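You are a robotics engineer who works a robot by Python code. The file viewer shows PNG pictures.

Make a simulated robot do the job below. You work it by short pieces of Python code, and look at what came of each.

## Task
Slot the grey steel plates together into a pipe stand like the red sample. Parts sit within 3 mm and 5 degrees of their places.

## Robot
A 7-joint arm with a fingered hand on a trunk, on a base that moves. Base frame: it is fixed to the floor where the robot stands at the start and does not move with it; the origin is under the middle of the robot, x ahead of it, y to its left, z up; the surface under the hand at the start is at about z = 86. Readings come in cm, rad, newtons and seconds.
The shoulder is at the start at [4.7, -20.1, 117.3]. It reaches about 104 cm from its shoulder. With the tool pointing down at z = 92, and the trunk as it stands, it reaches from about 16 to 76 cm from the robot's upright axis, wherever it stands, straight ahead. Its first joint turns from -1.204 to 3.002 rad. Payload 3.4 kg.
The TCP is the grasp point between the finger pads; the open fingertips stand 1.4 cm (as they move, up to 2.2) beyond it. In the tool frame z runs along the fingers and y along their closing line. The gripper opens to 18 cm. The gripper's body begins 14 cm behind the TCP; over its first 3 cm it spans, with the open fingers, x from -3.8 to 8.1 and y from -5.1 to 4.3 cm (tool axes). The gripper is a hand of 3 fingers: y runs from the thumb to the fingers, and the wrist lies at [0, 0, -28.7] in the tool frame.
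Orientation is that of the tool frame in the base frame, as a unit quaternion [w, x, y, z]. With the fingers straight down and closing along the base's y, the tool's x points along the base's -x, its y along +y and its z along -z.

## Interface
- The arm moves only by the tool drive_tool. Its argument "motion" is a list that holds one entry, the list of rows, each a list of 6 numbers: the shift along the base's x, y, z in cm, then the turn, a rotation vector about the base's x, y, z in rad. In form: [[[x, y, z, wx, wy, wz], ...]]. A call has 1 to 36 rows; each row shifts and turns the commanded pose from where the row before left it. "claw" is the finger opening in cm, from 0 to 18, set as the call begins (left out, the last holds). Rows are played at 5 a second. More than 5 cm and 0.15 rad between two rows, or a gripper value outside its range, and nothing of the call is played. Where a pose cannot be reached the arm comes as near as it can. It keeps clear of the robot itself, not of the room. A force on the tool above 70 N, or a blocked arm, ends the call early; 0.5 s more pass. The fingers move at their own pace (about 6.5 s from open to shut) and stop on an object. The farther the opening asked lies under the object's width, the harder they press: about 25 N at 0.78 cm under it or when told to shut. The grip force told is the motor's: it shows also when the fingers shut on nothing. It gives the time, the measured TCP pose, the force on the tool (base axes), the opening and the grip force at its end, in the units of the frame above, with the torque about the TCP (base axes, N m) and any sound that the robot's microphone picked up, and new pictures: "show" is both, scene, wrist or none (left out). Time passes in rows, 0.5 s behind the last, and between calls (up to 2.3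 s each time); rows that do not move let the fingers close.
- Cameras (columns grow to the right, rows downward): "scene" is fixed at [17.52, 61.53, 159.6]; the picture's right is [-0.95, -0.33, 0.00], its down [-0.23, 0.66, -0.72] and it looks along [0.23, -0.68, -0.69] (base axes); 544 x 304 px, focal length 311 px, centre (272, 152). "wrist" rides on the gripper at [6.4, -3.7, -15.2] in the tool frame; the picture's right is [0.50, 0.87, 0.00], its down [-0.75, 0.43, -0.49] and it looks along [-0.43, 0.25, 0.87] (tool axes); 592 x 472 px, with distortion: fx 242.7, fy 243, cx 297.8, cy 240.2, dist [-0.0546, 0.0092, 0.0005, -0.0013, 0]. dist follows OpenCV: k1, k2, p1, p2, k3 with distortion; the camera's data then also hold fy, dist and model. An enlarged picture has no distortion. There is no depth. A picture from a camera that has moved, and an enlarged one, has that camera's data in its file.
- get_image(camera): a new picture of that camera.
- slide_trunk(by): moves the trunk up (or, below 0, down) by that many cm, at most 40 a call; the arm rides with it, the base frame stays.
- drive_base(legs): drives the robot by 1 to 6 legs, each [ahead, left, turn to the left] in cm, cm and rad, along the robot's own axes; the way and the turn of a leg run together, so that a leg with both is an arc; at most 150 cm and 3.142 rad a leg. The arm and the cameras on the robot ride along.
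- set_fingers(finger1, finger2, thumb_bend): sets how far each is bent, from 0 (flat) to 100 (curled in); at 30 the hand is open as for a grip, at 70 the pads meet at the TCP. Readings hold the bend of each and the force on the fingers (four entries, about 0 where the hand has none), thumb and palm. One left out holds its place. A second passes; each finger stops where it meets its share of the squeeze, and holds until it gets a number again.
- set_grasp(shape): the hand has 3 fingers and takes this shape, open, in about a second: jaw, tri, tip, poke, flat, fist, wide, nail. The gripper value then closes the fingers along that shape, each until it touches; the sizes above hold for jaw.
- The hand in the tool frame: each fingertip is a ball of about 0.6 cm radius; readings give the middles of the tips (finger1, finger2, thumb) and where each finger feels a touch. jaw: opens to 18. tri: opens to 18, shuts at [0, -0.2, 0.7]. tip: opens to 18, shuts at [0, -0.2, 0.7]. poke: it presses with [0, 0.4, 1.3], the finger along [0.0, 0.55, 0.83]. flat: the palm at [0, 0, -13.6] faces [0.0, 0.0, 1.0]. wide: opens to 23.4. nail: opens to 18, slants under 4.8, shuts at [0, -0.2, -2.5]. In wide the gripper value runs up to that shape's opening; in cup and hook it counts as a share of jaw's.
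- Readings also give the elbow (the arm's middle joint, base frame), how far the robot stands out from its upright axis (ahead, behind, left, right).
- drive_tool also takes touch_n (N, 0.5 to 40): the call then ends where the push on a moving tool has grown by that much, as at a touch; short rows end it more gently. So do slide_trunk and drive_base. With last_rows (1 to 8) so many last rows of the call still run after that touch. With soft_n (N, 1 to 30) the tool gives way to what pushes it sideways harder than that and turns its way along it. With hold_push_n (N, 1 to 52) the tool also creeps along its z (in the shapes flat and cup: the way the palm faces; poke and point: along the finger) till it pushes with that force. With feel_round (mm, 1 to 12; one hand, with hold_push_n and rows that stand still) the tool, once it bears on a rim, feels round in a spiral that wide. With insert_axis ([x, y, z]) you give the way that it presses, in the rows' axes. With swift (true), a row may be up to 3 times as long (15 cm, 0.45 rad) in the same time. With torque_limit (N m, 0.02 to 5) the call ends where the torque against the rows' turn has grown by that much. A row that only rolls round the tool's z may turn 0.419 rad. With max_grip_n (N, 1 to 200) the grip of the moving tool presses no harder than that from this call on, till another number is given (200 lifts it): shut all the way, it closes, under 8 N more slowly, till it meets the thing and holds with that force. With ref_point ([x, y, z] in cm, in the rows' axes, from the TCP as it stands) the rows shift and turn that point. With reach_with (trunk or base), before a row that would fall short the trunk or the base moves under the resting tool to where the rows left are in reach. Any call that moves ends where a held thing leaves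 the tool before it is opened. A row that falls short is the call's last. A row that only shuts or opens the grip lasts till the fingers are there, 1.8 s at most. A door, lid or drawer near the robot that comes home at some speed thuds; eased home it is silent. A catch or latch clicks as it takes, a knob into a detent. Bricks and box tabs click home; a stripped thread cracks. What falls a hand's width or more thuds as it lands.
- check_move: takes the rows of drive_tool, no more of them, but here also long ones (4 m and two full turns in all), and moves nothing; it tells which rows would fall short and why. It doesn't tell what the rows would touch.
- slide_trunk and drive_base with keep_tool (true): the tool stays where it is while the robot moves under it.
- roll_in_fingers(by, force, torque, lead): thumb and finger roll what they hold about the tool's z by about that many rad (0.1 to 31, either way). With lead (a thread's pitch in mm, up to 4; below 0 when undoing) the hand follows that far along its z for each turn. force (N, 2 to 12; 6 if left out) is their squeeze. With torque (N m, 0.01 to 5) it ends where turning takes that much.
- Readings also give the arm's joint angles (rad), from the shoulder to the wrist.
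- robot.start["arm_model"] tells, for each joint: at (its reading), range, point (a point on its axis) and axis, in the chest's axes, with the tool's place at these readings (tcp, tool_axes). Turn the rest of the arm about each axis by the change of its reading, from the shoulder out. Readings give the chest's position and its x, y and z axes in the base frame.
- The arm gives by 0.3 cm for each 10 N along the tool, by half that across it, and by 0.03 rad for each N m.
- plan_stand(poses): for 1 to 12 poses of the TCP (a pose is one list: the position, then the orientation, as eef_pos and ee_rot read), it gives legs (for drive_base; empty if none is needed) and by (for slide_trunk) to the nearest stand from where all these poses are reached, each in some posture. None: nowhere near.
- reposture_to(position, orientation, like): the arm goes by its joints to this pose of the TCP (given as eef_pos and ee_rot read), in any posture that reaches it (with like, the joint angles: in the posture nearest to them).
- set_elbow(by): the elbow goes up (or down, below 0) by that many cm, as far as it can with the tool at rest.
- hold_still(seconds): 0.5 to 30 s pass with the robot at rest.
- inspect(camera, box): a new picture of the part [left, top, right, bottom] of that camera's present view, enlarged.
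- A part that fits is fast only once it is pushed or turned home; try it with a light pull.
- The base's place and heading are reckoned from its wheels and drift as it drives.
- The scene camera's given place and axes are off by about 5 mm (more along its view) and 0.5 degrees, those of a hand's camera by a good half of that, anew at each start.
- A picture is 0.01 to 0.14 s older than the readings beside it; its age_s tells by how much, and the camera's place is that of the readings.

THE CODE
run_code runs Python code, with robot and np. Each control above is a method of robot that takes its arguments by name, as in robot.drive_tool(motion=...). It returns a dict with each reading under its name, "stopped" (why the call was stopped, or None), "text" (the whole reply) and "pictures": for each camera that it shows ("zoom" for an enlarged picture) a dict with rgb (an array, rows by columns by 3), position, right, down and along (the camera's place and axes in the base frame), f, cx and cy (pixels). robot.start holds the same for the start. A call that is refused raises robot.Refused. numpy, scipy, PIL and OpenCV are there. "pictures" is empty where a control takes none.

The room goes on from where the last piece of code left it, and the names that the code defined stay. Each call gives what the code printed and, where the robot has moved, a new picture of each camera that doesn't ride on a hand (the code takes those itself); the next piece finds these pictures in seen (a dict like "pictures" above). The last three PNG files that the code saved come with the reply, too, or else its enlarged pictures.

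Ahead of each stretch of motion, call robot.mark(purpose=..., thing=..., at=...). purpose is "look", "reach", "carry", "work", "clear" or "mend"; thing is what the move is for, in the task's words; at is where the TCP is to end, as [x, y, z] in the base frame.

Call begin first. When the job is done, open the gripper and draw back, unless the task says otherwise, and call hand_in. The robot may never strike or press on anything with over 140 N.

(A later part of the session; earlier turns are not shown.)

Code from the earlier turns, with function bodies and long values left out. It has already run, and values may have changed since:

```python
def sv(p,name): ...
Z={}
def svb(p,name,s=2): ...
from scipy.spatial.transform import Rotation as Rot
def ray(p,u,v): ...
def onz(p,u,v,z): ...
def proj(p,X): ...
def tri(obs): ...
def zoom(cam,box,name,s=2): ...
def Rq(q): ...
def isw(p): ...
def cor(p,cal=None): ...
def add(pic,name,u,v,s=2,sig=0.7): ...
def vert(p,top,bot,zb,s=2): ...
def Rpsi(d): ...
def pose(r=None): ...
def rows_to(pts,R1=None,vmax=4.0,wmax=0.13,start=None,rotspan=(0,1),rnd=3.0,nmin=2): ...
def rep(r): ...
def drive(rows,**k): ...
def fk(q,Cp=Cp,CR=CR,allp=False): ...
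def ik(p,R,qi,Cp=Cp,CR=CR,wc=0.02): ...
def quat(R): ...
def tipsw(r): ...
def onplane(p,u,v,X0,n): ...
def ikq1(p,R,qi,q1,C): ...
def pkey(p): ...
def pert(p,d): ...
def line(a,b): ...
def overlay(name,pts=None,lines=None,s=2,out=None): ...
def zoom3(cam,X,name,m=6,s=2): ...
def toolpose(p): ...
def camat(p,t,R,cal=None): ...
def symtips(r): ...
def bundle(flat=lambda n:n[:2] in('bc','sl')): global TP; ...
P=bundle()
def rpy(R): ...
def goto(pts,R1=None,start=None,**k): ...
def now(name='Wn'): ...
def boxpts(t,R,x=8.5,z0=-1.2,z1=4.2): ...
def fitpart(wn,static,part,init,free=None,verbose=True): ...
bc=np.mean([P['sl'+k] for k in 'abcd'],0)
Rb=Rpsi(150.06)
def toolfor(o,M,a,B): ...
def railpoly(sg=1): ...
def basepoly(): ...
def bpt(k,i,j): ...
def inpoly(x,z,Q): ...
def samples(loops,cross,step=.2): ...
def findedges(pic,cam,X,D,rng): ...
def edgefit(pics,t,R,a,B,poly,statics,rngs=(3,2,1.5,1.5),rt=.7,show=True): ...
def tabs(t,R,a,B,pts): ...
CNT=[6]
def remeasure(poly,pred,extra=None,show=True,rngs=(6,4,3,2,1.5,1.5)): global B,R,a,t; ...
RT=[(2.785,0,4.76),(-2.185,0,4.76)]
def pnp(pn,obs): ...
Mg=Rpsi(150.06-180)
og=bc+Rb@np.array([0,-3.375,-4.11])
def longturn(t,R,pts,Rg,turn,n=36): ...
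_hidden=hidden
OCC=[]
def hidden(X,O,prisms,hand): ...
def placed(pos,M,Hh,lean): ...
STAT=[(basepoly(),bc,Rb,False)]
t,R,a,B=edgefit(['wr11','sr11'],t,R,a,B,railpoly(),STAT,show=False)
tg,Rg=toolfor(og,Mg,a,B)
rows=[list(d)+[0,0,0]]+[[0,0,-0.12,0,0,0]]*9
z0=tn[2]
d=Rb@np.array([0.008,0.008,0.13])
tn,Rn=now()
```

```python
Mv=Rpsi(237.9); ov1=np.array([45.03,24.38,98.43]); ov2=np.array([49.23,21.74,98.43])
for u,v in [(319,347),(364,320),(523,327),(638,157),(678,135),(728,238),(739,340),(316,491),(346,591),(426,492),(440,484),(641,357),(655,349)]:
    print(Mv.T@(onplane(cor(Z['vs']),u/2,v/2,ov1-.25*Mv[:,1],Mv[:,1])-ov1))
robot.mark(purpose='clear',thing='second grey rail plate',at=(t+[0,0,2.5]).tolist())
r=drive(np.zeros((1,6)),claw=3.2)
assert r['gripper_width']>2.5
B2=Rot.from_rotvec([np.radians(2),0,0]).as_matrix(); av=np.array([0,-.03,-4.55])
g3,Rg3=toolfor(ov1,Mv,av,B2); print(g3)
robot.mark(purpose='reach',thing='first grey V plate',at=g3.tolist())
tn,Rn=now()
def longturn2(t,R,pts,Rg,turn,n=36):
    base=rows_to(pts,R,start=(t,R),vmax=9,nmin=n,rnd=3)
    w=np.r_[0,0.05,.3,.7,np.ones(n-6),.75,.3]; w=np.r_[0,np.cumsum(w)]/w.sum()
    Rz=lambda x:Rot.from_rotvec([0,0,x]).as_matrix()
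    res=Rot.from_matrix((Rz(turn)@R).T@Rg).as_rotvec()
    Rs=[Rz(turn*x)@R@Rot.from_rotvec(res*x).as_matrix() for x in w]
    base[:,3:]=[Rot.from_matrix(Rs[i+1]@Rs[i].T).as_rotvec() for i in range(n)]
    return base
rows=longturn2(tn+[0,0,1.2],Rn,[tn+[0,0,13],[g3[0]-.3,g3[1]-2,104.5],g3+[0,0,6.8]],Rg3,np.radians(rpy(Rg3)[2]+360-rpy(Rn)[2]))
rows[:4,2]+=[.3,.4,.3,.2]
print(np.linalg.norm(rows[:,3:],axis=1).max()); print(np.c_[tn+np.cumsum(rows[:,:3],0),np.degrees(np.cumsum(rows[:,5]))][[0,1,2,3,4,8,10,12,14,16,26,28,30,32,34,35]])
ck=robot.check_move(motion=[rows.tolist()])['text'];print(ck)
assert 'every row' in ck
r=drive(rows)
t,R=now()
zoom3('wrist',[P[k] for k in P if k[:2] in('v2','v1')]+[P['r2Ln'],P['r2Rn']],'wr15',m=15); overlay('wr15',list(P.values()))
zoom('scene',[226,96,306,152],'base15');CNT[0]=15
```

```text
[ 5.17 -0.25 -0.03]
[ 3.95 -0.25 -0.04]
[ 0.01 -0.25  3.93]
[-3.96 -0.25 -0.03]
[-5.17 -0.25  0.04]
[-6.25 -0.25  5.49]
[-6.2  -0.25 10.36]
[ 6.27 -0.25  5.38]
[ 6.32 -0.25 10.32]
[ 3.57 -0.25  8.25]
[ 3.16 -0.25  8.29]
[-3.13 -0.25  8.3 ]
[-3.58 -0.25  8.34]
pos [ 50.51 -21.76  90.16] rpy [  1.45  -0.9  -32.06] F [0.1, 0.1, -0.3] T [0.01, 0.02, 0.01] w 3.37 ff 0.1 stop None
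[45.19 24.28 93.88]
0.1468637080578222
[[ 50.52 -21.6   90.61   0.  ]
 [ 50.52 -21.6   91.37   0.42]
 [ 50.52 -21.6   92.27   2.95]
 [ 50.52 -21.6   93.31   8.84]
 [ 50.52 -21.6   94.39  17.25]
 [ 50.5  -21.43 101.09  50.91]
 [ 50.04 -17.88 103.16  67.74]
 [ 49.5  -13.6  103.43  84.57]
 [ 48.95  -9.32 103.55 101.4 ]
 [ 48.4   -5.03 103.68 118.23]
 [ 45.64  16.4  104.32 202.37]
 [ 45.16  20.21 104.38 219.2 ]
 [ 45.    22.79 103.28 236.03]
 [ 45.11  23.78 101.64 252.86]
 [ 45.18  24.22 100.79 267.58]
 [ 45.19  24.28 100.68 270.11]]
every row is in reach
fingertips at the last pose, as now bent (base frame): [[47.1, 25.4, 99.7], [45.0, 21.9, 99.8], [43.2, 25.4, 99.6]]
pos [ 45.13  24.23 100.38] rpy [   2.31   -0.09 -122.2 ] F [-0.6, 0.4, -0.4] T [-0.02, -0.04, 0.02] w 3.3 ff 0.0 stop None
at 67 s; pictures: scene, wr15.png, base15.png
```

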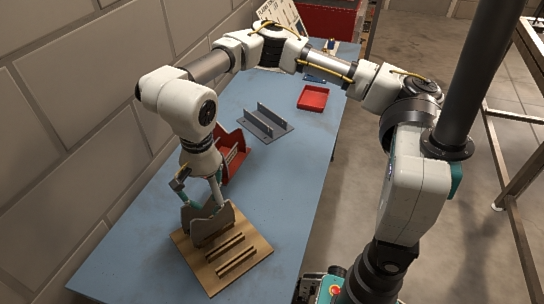

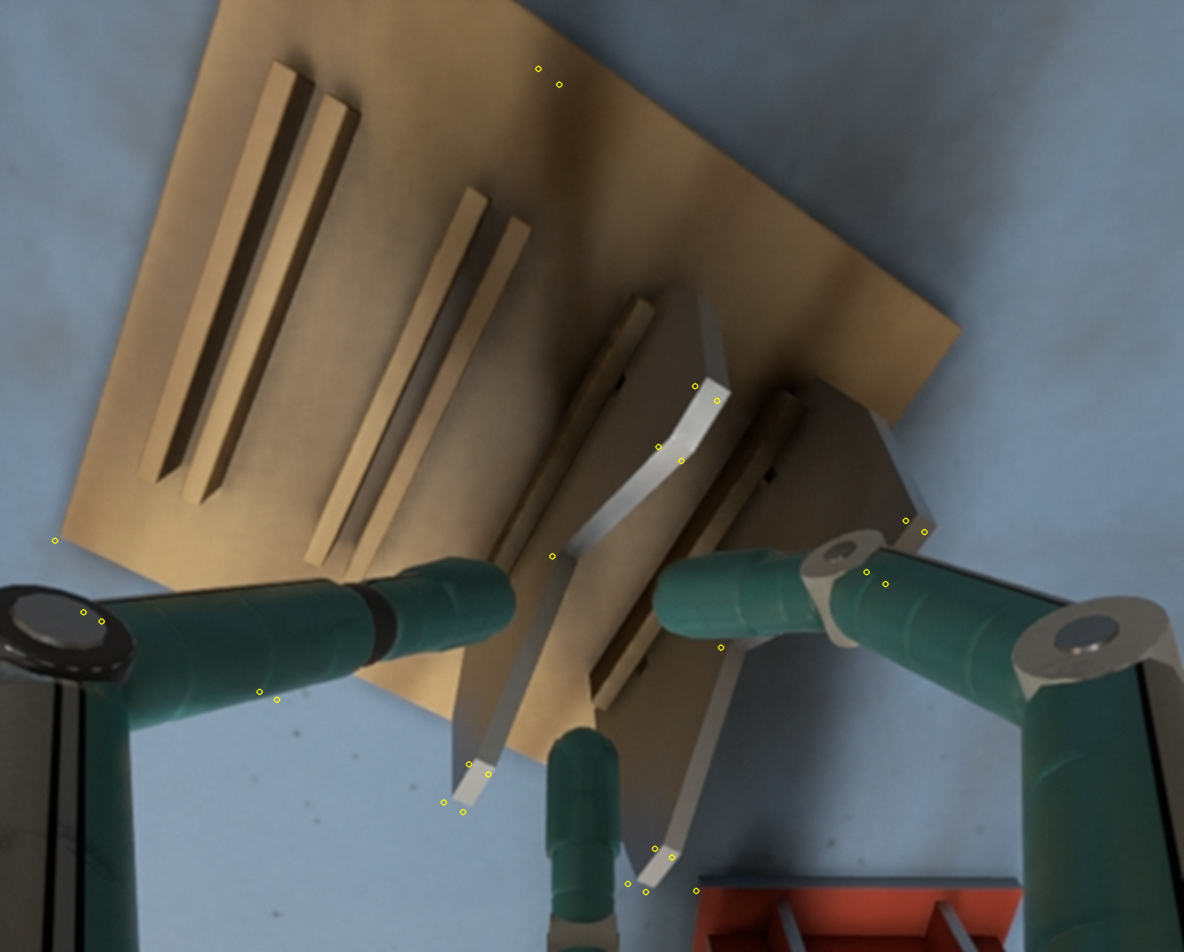

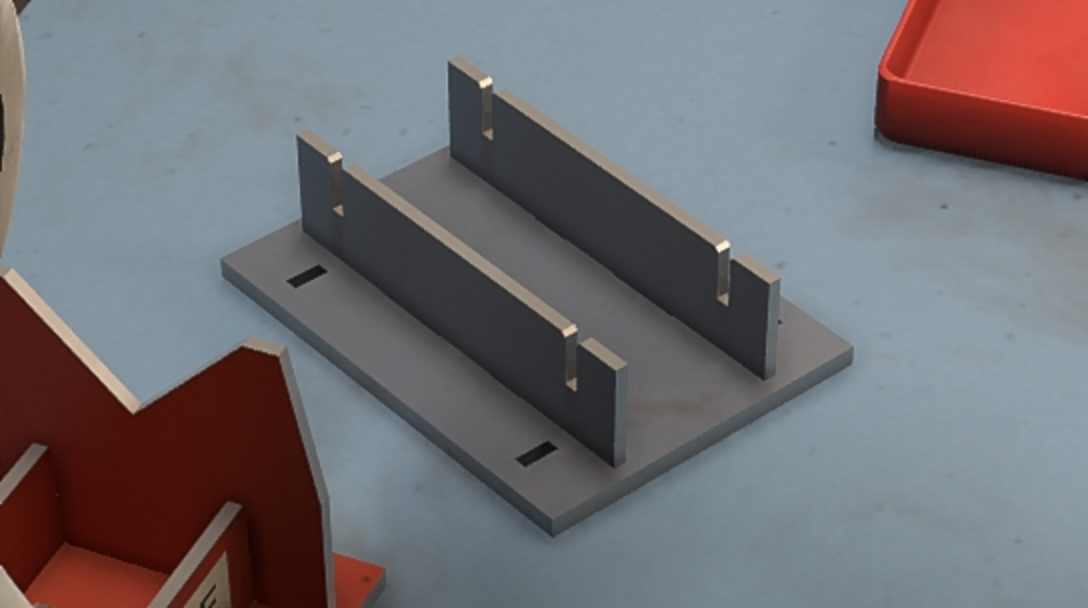

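```python
t,R=pnp('wr15',[('v1_1',708,377),('v1_0',731,392),('v1_7',451,797),('v1_6',470,807),('v1_5',477,758),('v1_4',496,768),('v2_7',636,880),('v2_6',654,889),('v2_5',663,844),('v2_4',681,853),('brd',61,537),('v2_0',937,526)])
print(t,g3)
goto([g3+[0,0,5]+.15*Mv[:,1],g3+.05*Mv[:,1]],Rg3,start=(t,R),vmax=1.3,rnd=.5)
r=drive(np.zeros((2,6)),claw=0); print(r['fingertips'])
assert 0.3<r['gripper_width']<0.8 and np.linalg.norm(r['contact_force'])<6
robot.mark(purpose='carry',thing='first grey V plate',at=[54.3,-27.7,92.8])
r=drive([[0,0,d,0,0,0] for d in (0.3,0.6,0.9,1.1,1.2,1.2,1.0,0.5)])
t,R=now(); print(t,rpy(R))
zoom3('wrist',boxpts(t,R,6.4,-4.8,6.6),'wr16',m=12)
zoom3('scene',boxpts(t,R,6.4,-4.8,6.6),'sr16',m=3);CNT[0]=16
```

```text
pnp [-0.2  -0.15 -0.03] [0.1  0.09 0.1 ] 1.0143131435168729
[ 45.14  24.15 100.33] [45.19 24.28 93.88]
pos [45.12 24.27 93.97] rpy [   2.31   -0.09 -122.2 ] F [-0.2, -0.3, 0.3] T [-0.01, -0.04, 0.0] w 3.3 ff 0.0 stop None
pos [45.26 24.43 94.03] rpy [   2.31   -0.09 -122.2 ] F [0.2, -1.2, -0.1] T [-0.02, -0.07, 0.03] w 0.78 ff 24.5 stop None
[[0.34, 0.18, 0.57], [-0.29, 0.2, 0.57], [0.04, -0.94, 0.52]]
pos [ 44.99  24.2  100.75] rpy [   2.31   -0.09 -122.2 ] F [-0.5, 0.9, -3.2] T [-0.02, -0.02, 0.01] w 0.78 ff 24.8 stop None
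[ 45.2   24.34 100.81] [   2.28   -0.21 -122.2 ]
at 73 s; pictures: scene, wr16.png, sr16.png
```

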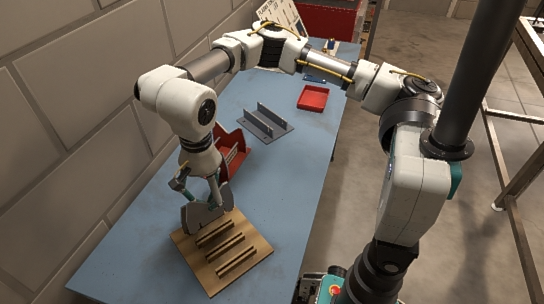

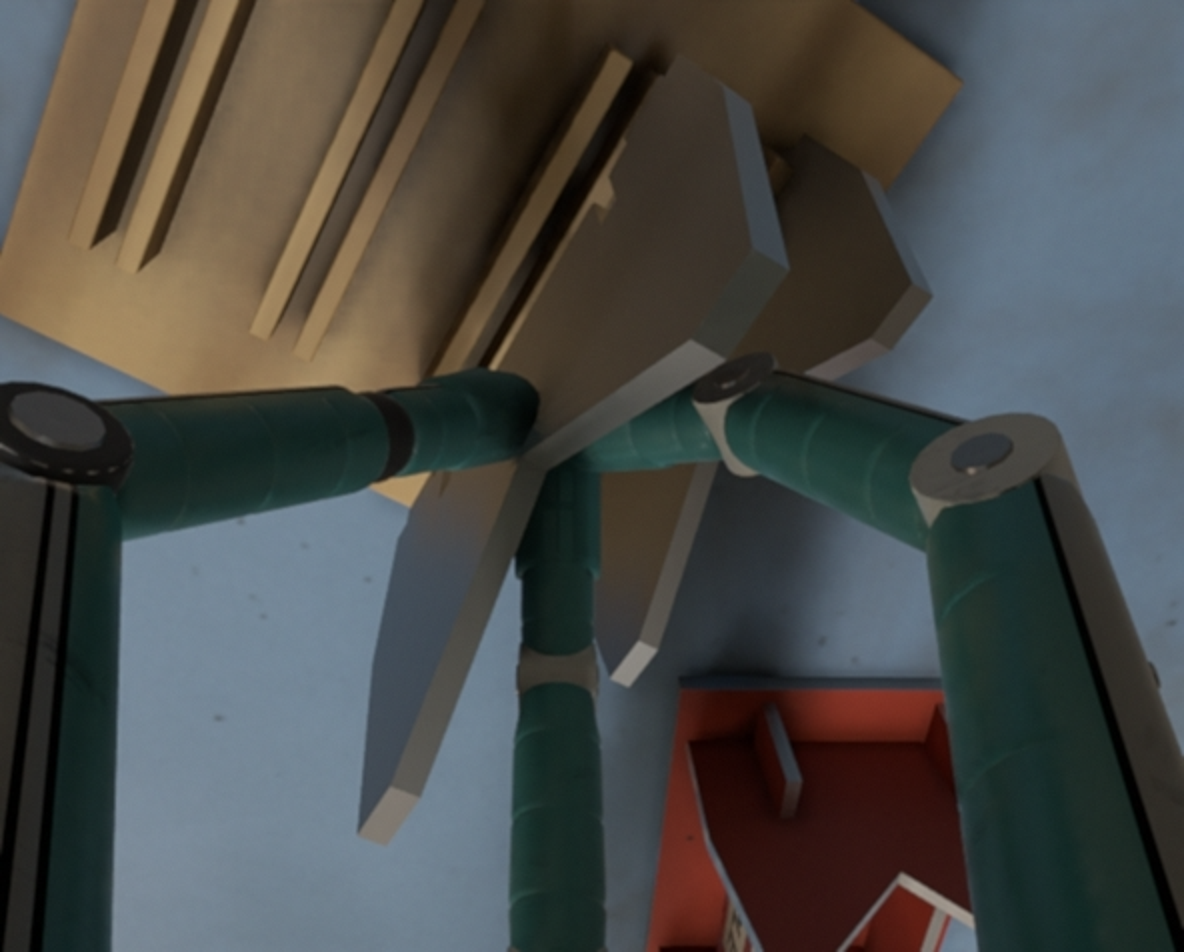

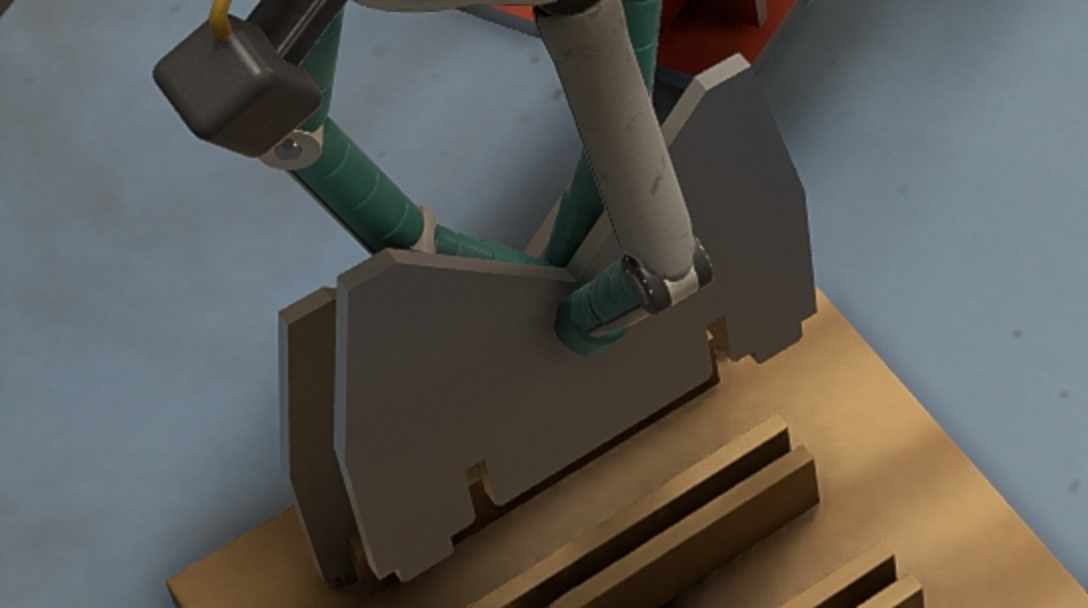

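```python
HV=10.36
part=[('wr16',(5.17,-.25,0),754,250),('wr16',(5.17,.25,0),789,270),('wr16',(3.95,-.25,0),691,339),('wr16',(-3.95,-.25,0),391,786),('wr16',(-3.95,.25,0),419,798),('wr16',(-5.17,-.25,0),357,834),('wr16',(-5.17,.25,0),385,845),('wr16',(6.26,-.25,HV),680,56),('wr16',(6.26,-.25,5.43),722,83),('wr16',(-6.26,-.25,HV),398,540),
('sr16',(5.17,.25,0),337,277),('sr16',(5.17,-.25,0),348,291),('sr16',(-5.17,.25,0),739,53),('sr16',(-5.17,-.25,0),751,66),('sr16',(6.26,-.25,HV),378,580),('sr16',(-6.26,-.25,HV),817,312),('sr16',(0,-.25,3.93),574,282)]
static=[('wr16',P['v2_7'],611,679),('wr16',P['v2_6'],629,688),('wr16',P['v2_5'],639,641),('wr16',P['v2_4'],658,650),('wr16',P['v2_0'],933,297),('wr16',P['v2_1'],913,285)]
t,R,a,B=fitpart('wr16',static,part,av)
o=t+R@a;M=R@B
for u,v in [(395,570),(402,583),(453,553),(451,537),(470,526),(474,518),(466,470),(485,459),(493,500),(500,506),(709,380),(712,370),(706,325),(725,314),(729,355),(733,362),(752,353),(759,365),(802,338),(802,321)]:
    print(M.T@(onplane(cor(Z['sr16']),u/2,v/2,o-.25*M[:,1],M[:,1])-o),end='')
def vpoly():
    h=[(3.95,0),(5.17,0),(6.26,5.43),(6.26,HV),(5.77,HV),(5.77,HV+.55),(5.67,HV+.65),(4.47,HV+.65),(4.37,HV+.55),(4.37,HV),(3.84,HV),(3.64,HV-.2),(3.64,8.29),(3.11,8.29),(3.11,HV-.2),(2.91,HV)]
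    pts=[(0,3.93)]+h+[(-x,z) for x,z in h[::-1]]
    return [np.array([(x,y,z) for x,z in pts]) for y in(-.25,.25)]
Mg=Rpsi(240.06); og=bc+Rb@np.array([6.16,0,-HV]); tg,Rg=toolfor(og,Mg,a,B); print('\n',tg,rpy(Rg))
assert np.degrees(Rot.from_matrix(B).magnitude())<8
tn,Rn=toolpose(Z['wr16']); OFF=np.array([0,.25,0])
rows=rows_to([[tn[0]-.3,tn[1]-2,107],[tg[0]-1,tg[1]+4,106.5],tg+[0,0,5.1]-OFF],Rg,start=(tn,Rn),vmax=3,rotspan=(.15,.85),rnd=3)
ck=robot.check_move(motion=[rows.tolist()])['text'];print(len(rows),ck)
assert 'every row' in ck
robot.mark(purpose='carry',thing='first grey V plate',at=tg.tolist())
r=drive(rows);print(r['joint angles'])
OCC[:]=[(railpoly(),*placed([0,y,0],Rb,4.11,l)) for l in(-3.5,3.5) for y in(-3.375,3.375)]
tn,Rn=now()
remeasure(vpoly(),(tn+OFF,Rn),rngs=(9,7,6,4,3,2,1.5,1.5))
VT=[(5.07,0,HV+.65),(-5.07,0,HV+.65),(3.375,0,8.29),(-3.375,0,8.29)]
print(tabs(t,R,a,B,VT))
```

```text
rms 0.8 max 2.3 tool [ 45.15  24.32 100.68] [   2.4    -0.21 -122.18] d [-0.05 -0.02 -0.13] [-0.07 -0.09  0.02]
 in hand [-0.19 -0.18 -4.47] [ 2.06  0.75 -0.12] world [ 44.75  24.37 105.14] [   0.34    0.53 -122.04] free []
[ 5.82 -0.25 10.44][ 5.75 -0.25 11.09][ 4.38 -0.25 11.13][ 4.33 -0.25 10.48][ 3.82 -0.25 10.5 ][ 3.68 -0.25 10.29][ 3.58 -0.25  8.33][ 3.08 -0.25  8.34][ 3.12 -0.25 10.04][ 2.99 -0.25 10.43][-2.97 -0.25 10.48][-3.1  -0.25 10.16][-3.11 -0.25  8.28][-3.66 -0.25  8.29][-3.62 -0.25  9.97][-3.7  -0.25 10.34][-4.26 -0.25 10.45][-4.41 -0.25 11.1 ][-5.73 -0.25 11.07][-5.78 -0.25 10.38]
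 [ 54.54 -27.65  92.81] [   2.06   -0.75 -120.07]
28 every row is in reach
fingertips at the last pose, as now bent (base frame): [[54.9, -27.7, 97.3], [54.6, -28.2, 97.3], [53.8, -27.4, 97.3]]
pos [ 54.72 -28.03  97.92] rpy [   1.86   -0.67 -120.27] F [0.3, -0.3, -3.8] T [-0.02, -0.02, 0.01] w 0.78 ff 25.0 stop None
[1.808, 1.168, -1.534, 1.531, -1.557, 1.738, -2.251]
[('wr17', 0, 125, 0.13), ('wr17', 1, 191, 0.13), ('sr17', 0, 147, 0.12), ('sr17', 1, 203, 0.13)]
 tool [ 54.65 -27.73  97.73] [   1.6    -0.51 -120.36] d [-0.11  0.28 -0.03] [0.29 0.17 0.05] | in hand [-0.2  -0.12 -4.48] [ 2.72  0.87 -0.5 ]
 part in base frame [6.396, 0.039, -15.294] [  -1.12    0.36 -119.86]
[[6.173, -5.1, -4.318], [6.188, 5.04, -4.255], [6.229, -3.388, -7.027], [6.239, 3.362, -6.985]]
at 79 s; pictures: scene, wr17.png, sr17.png
```

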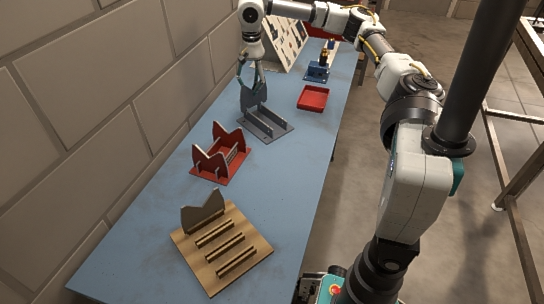

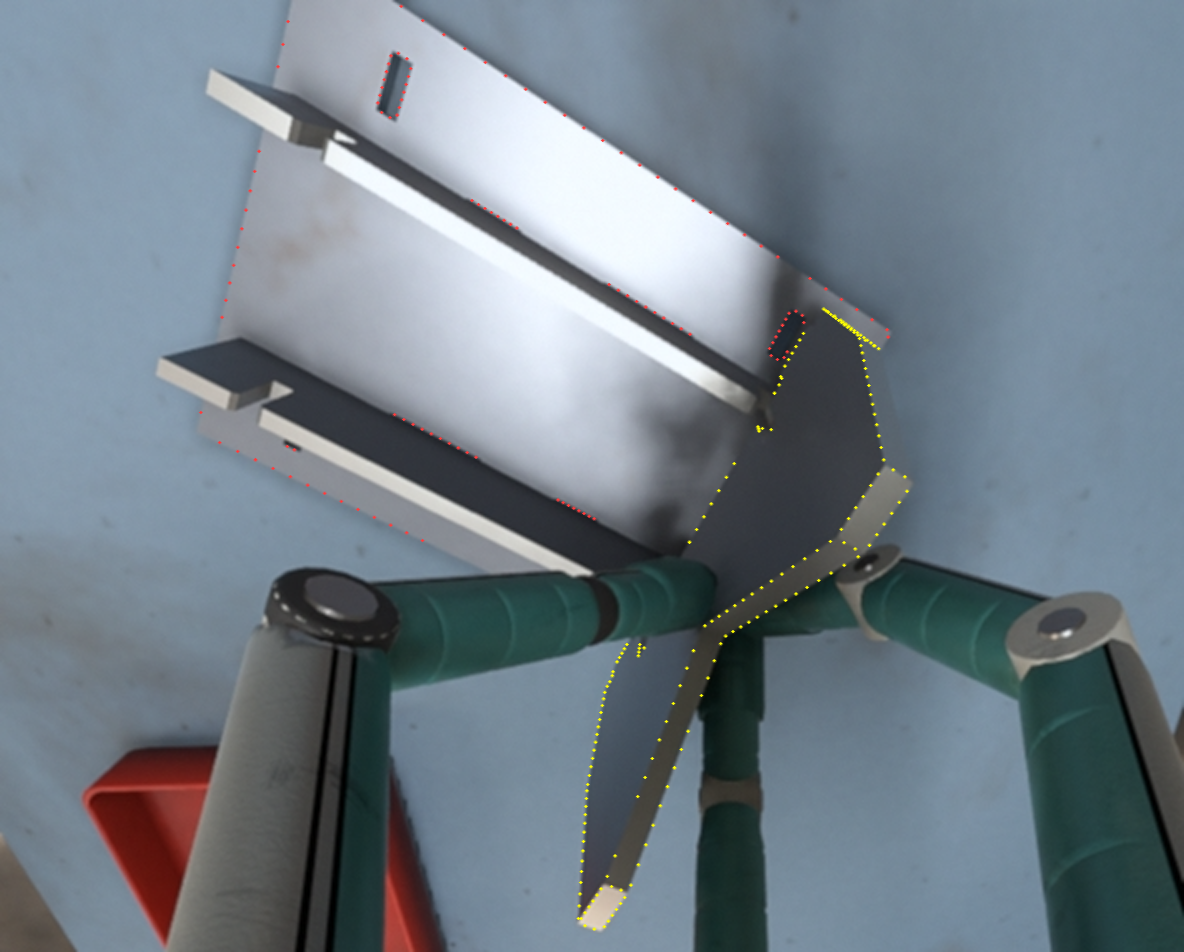

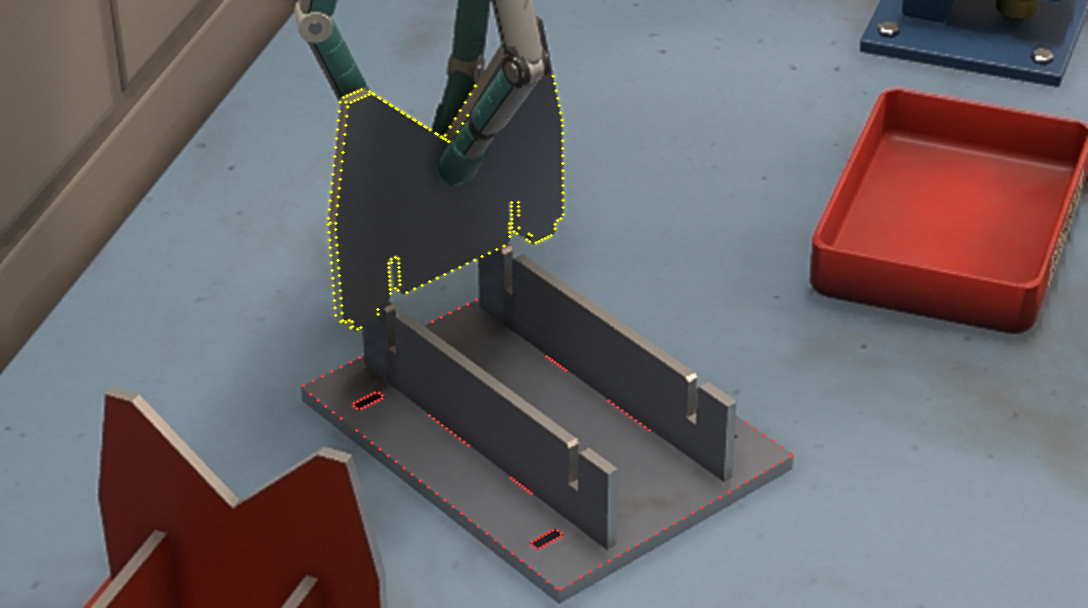

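```python
tg,Rg=toolfor(og,Mg,a,B); z0=tn[2]; tz=t[2]
goto([tg+[0,0,2.4]],Rg,start=(t,R),vmax=.4,touch_n=6)
tn,Rn=now()
remeasure(vpoly(),(np.r_[tg[:2],tz+tn[2]-z0],Rg))
print(tabs(t,R,a,B,VT))
```

```text
pos [ 54.55 -27.84  95.24] rpy [   2.87   -0.98 -120.38] F [0.3, -0.6, -4.2] T [0.01, -0.01, -0.02] w 0.78 ff 25.5 stop None
[('wr18', 0, 107, 0.13), ('wr18', 1, 188, 0.13), ('sr18', 0, 137, 0.12), ('sr18', 1, 159, 0.13)]
 tool [ 54.4  -27.52  95.21] [   2.67   -0.81 -120.43] d [-0.25  0.3  -0.07] [ 0.17  0.21 -0.04] | in hand [-0.13 -0.11 -4.48] [ 2.8   0.02 -0.53]
 part in base frame [6.0, -0.111, -12.766] [  -0.13   -0.8  -119.91]
[[5.971, -5.026, -1.686], [5.977, 5.113, -1.828], [5.978, -3.369, -4.43], [5.982, 3.38, -4.524]]
at 81 s; pictures: scene, wr18.png, sr18.png
```

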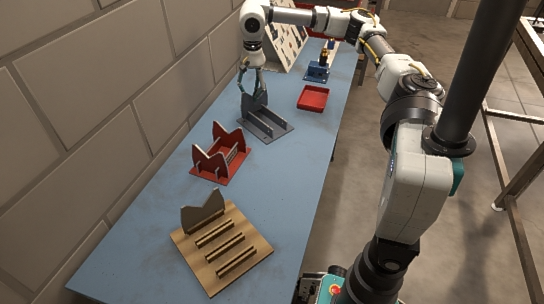

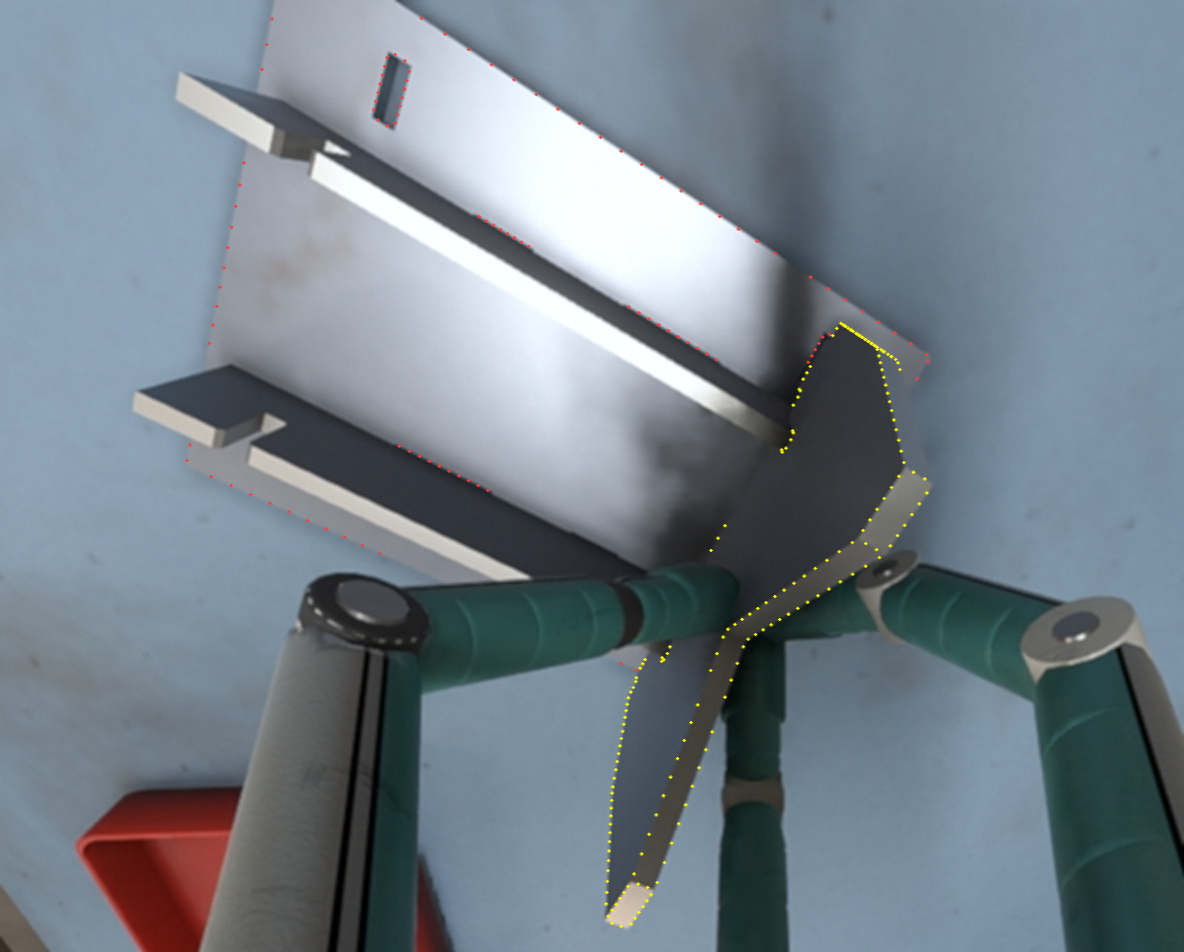

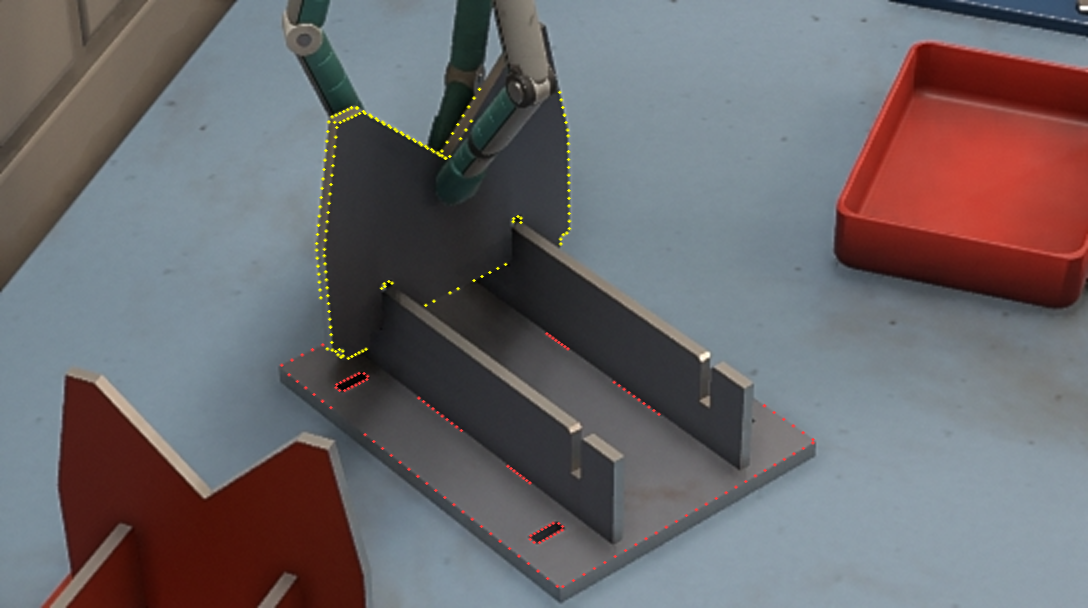

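```python
tg,Rg=toolfor(og,Mg,a,B); z0=tn[2]; tz=t[2]
rv=Rot.from_matrix(Rg@R.T).as_rotvec(); d=tg-t; print(d,np.degrees(rv))
rows=[[d[0]/2,d[1]/2,-.06,*(rv/2)]]*2+[[0,0,-.15,0,0,0]]*3+[[0,0,-.2,0,0,0]]*5+[[0,0,-.15,0,0,0]]*6
r=drive(rows,touch_n=7)
tn,Rn=now()
remeasure(vpoly(),(np.r_[tg[:2],tz+tn[2]-z0],Rg))
print(tabs(t,R,a,B,VT))
```

```text
[ 0.12 -0.13 -2.4 ] [ 0.63 -0.52 -0.03]
pos [ 54.51 -27.9   92.94] rpy [   3.08    0.09 -120.51] F [-0.6, -1.8, -1.6] T [-0.02, -0.01, 0.04] w 0.79 ff 25.3 stop None
[('wr19', 0, 103, 0.24), ('wr19', 1, 169, 0.11), ('sr19', 0, 124, 0.13), ('sr19', 1, 129, 0.13)]
 tool [ 54.56 -27.63  92.76] [   2.57    0.12 -120.47] d [-0.02  0.36 -0.04] [0.24 0.25 0.08] | in hand [-0.13 -0.11 -4.5 ] [ 2.63 -0.15 -0.75]
 part in base frame [6.191, -0.014, -10.34] [  -0.06   -0.04 -119.73]
[[6.161, -5.075, 0.674], [6.199, 5.065, 0.666], [6.17, -3.382, -2.048], [6.195, 3.368, -2.053]]
at 84 s; pictures: scene, wr19.png, sr19.png
```

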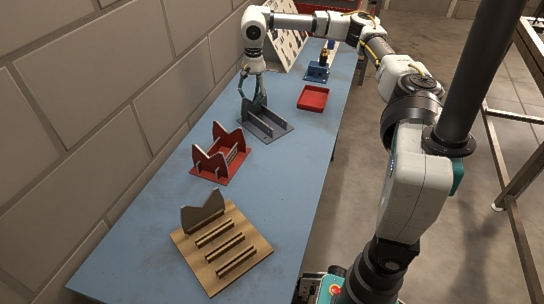

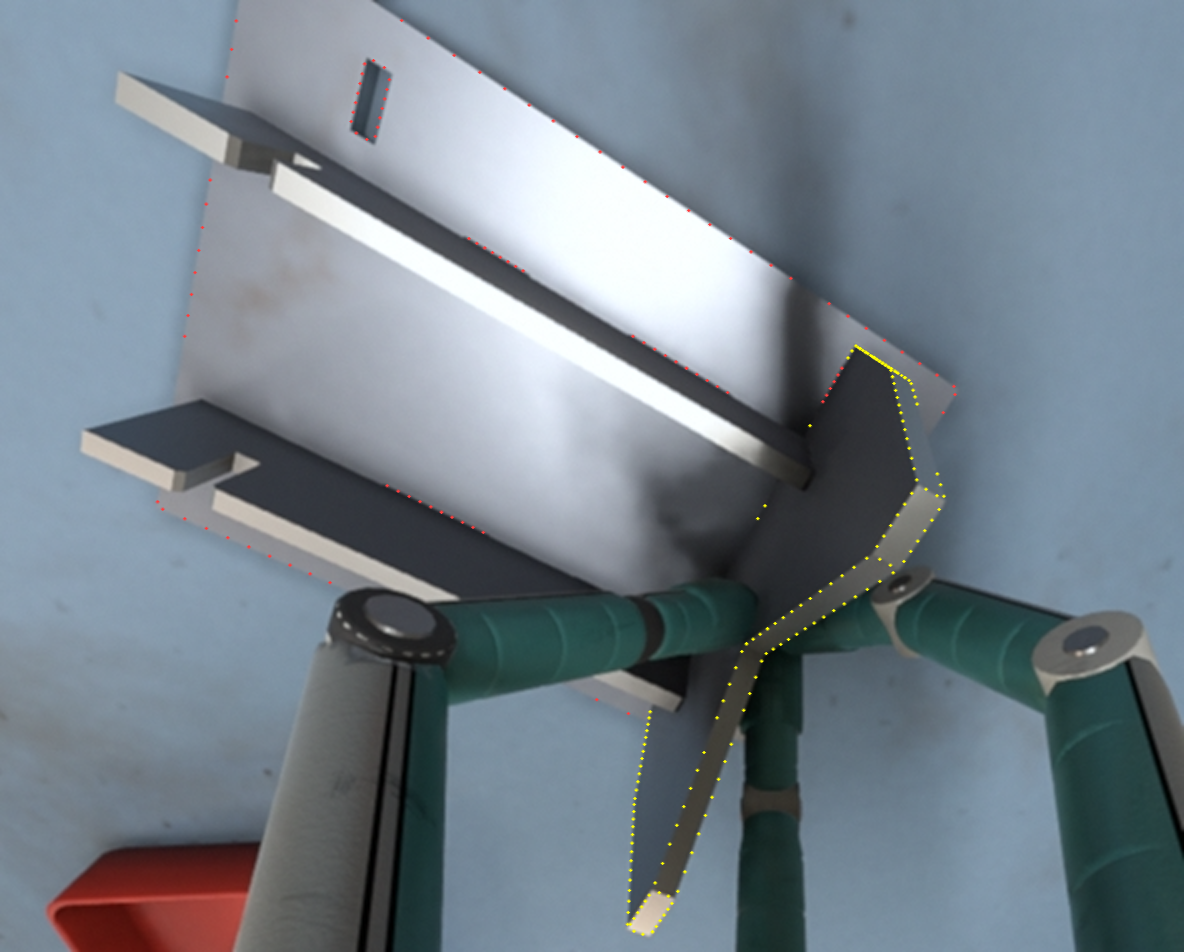

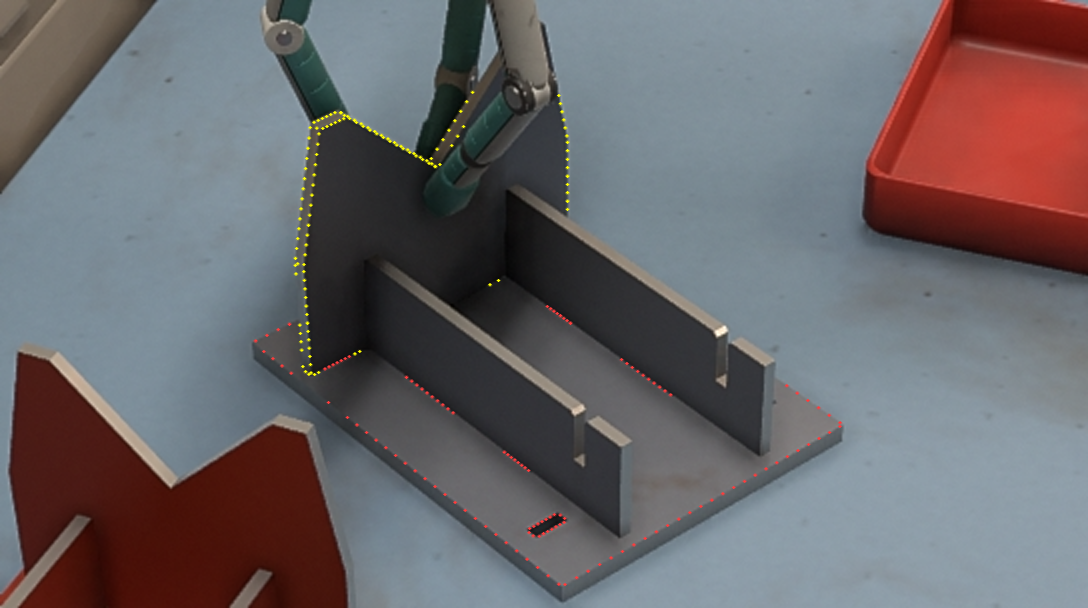

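```python
robot.mark(purpose='work',thing='first grey V plate',at=(t-[0,0,.05]).tolist())
r=drive([[0,0,-0.12,0,0,0]]*3,touch_n=8)
robot.mark(purpose='clear',thing='first grey V plate',at=(t+[0,0,6]).tolist())
r=drive(np.zeros((1,6)),claw=3.6)
assert r['gripper_width']>2.5
g4,Rg4=toolfor(ov2,Mv,av,B2); print(g4)
robot.mark(purpose='reach',thing='second grey V plate',at=g4.tolist())
st=now()
rows=rows_to([st[0]+[0,0,10],[g4[0],g4[1]-2,103],g4+[0,0,6.6]],Rg4,start=st,vmax=3.6,rotspan=(.2,.8),rnd=3)
ck=robot.check_move(motion=[rows.tolist()])['text'];print(len(rows),ck)
assert 'every row' in ck
r=drive(rows)
t,R=now()
zoom3('wrist',[P[k] for k in P if k[:2] in('v2',)]+[P['r2Ln'],P['r2Rn']],'wr20',m=15); overlay('wr20',[P[k] for k in P if k[:2] in('v2','br')])
zoom('scene',[226,80,306,152],'base20');CNT[0]=20
```

```text
pos [ 54.5  -27.92  92.84] rpy [   3.08    0.09 -120.51] F [-0.7, -3.4, 7.0] T [0.02, 0.06, 0.01] w 0.81 ff 25.0 stop None
pos [ 54.57 -27.92  92.8 ] rpy [   2.83    0.1  -120.51] F [-0.4, 0.5, -0.1] T [-0.01, 0.0, 0.0] w 3.81 ff 0.0 stop None
[49.39 21.64 93.88]
22 every row is in reach
fingertips at the last pose, as now bent (base frame): [[51.5, 22.9, 99.6], [49.3, 19.1, 99.6], [47.3, 23.0, 99.5]]
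pos [ 49.54  21.82 100.26] rpy [   2.3    -0.11 -121.59] F [0.2, -0.8, -0.8] T [0.03, -0.02, -0.02] w 3.76 ff 0.0 stop None
at 93 s; pictures: scene, wr20.png, base20.png
```

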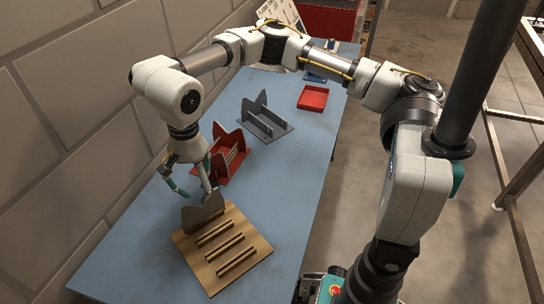

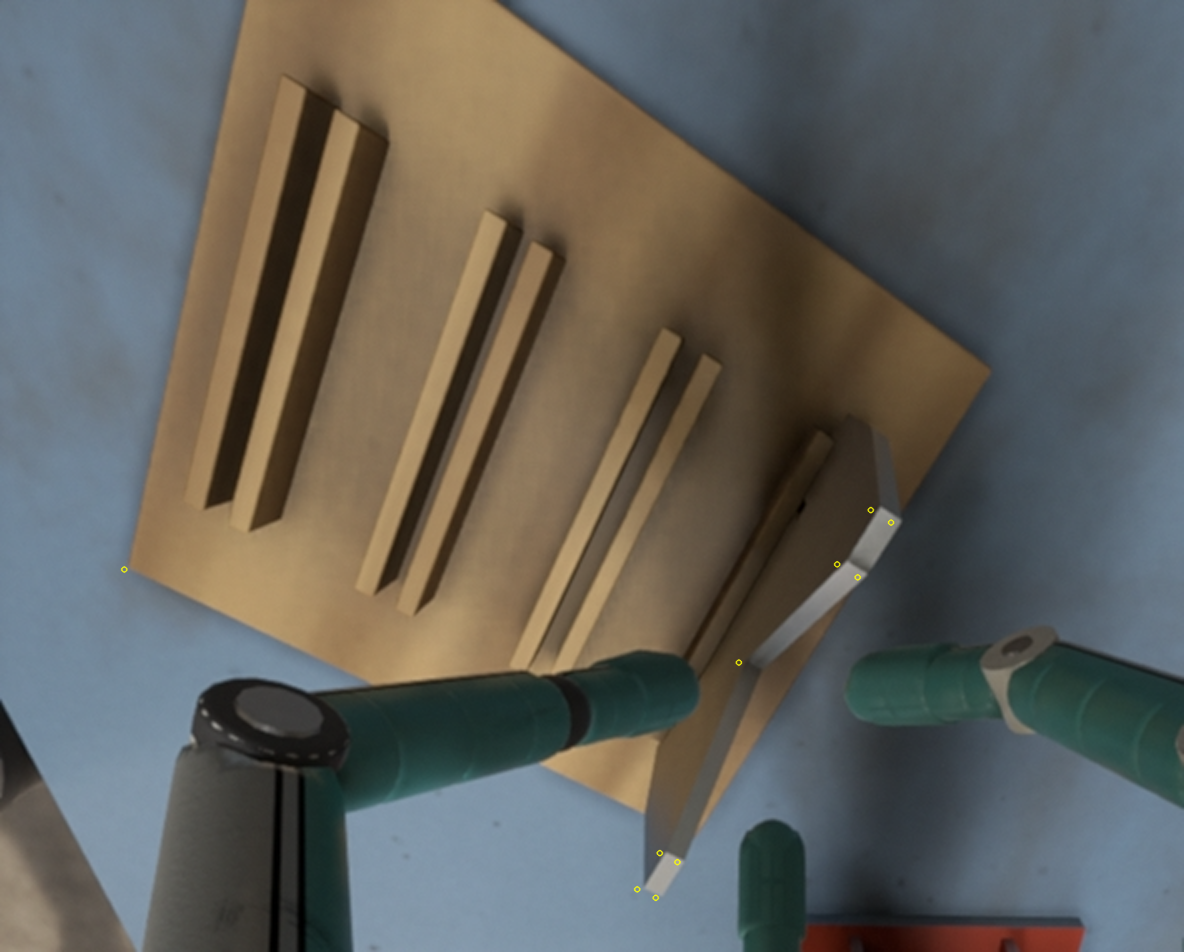

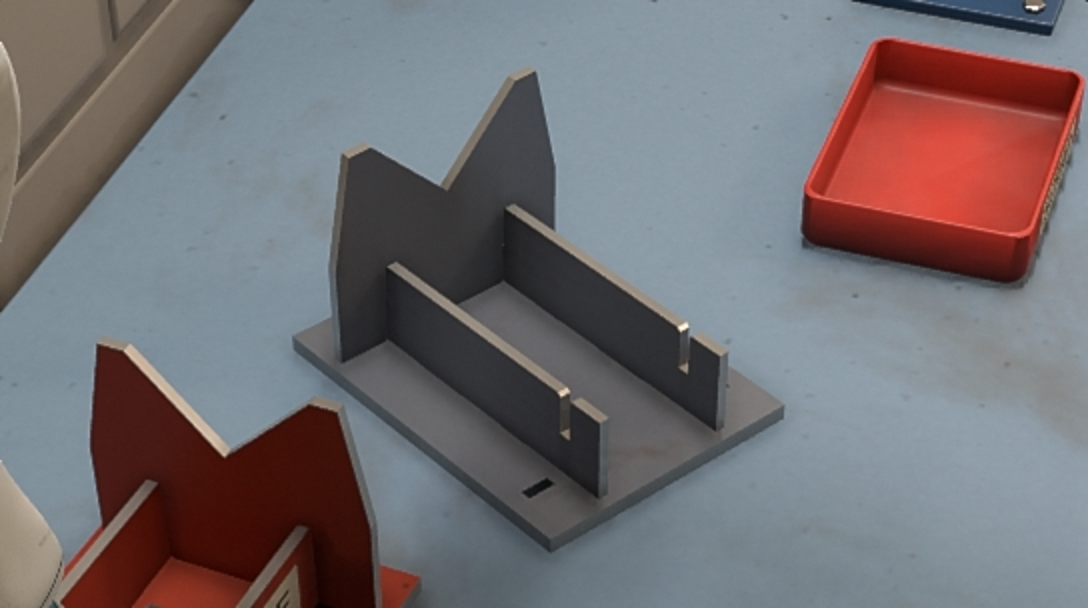

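```python
t,R=pnp('wr20',[('v2_1',881,507),('v2_0',902,520),('v2_3',847,560),('v2_2',867,573),('v2_7',645,887),('v2_6',663,897),('v2_5',667,851),('v2_4',686,860),('brd',128,568)])
print(t,g4)
goto([g4+[0,0,5]+.15*Mv[:,1],g4+.03*Mv[:,1]],Rg4,start=(t,R),vmax=1.3,rnd=.5)
r=drive(np.zeros((2,6)),claw=0); print(r['fingertips'])
assert 0.3<r['gripper_width']<0.95 and np.linalg.norm(r['contact_force'])<6
a=np.array([-.05,-.12,-4.5]);B=Rot.from_rotvec([np.radians(2.6),0,0]).as_matrix()
og=bc+Rb@np.array([-6.16,0,-HV]); tg,Rg=toolfor(og,Mg,a,B); print(tg)
robot.mark(purpose='carry',thing='second grey V plate',at=tg.tolist())
tn,Rn=now(); OFF=np.array([-.08,.28,-.04])
lift=np.array([[0,0,d,0,0,0] for d in (0.3,0.6,0.8,0.9,0.9)])
rows=rows_to([[tn[0]-.3,tn[1]-1,106.5],[tg[0]+.3,tg[1]+4,106],tg+[0,0,5.2]-OFF],Rg,start=(tn+[0,0,3.5+1.2],Rn),vmax=3,rotspan=(.15,.85),rnd=3)
rows[:2,2]+=[.75,.45]
rows=np.vstack([lift,rows])
ck=robot.check_move(motion=[rows.tolist()])['text'];print(len(rows),ck)
assert 'every row' in ck
r=drive(rows);print(r['joint angles'])
OCC.append((vpoly(),bc+Rb@np.array([6.16,0,-HV]),Mg))
tn,Rn=now()
remeasure(vpoly(),(tn+OFF,Rn),rngs=(10,9,7,6,4,3,2,1.5,1.5))
print(tabs(t,R,a,B,VT))
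```

```text
pnp [-0.2  -0.07 -0.03] [ 0.01 -0.06 -0.01] 0.9810321114138846
[ 49.45  21.73 100.17] [49.39 21.64 93.88]
pos [49.25 21.74 93.84] rpy [   1.88   -0.39 -122.11] F [-0.2, -0.3, 0.0] T [0.01, 0.01, 0.03] w 3.76 ff 0.1 stop None
pos [49.18 21.72 93.87] rpy [   1.88   -0.39 -122.11] F [1.3, 0.8, -0.4] T [-0.04, -0.02, 0.06] w 0.65 ff 24.9 stop None
[[0.08, 0.37, 0.55], [-0.53, 0.43, 0.51], [-0.02, -0.76, 0.59]]
[ 43.81 -21.56  92.78]
29 every row is in reach
fingertips at the last pose, as now bent (base frame): [[44.2, -22.1, 97.6], [43.8, -22.7, 97.7], [43.2, -21.7, 97.5]]
pos [ 43.76 -22.15  98.08] rpy [   2.53    0.26 -119.99] F [0.5, -0.1, -5.4] T [-0.04, 0.03, 0.0] w 0.61 ff 24.9 stop None
[1.798, 1.326, -1.477, 1.963, -1.494, 1.751, -1.977]
[('wr21', 0, 75, 0.14), ('wr21', 1, 61, 0.24), ('sr21', 0, 95, 0.12), ('sr21', 1, 75, 0.55)]
 tool [ 44.21 -21.74  98.46] [   0.71   -0.88 -119.97] d [0.32 0.41 0.32] [-0.14  2.13  0.03] | in hand [ 0.1   0.1  -4.68] [8.33 1.37 6.05]
 part in base frame [-5.35, -0.274, -16.228] [  -7.59    0.13 -126.09]
[[-6.25, -5.495, -5.326], [-7.336, 4.586, -5.302], [-6.075, -3.765, -8.018], [-6.798, 2.946, -8.003]]
at 103 s; pictures: scene, wr21.png, sr21.png
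```

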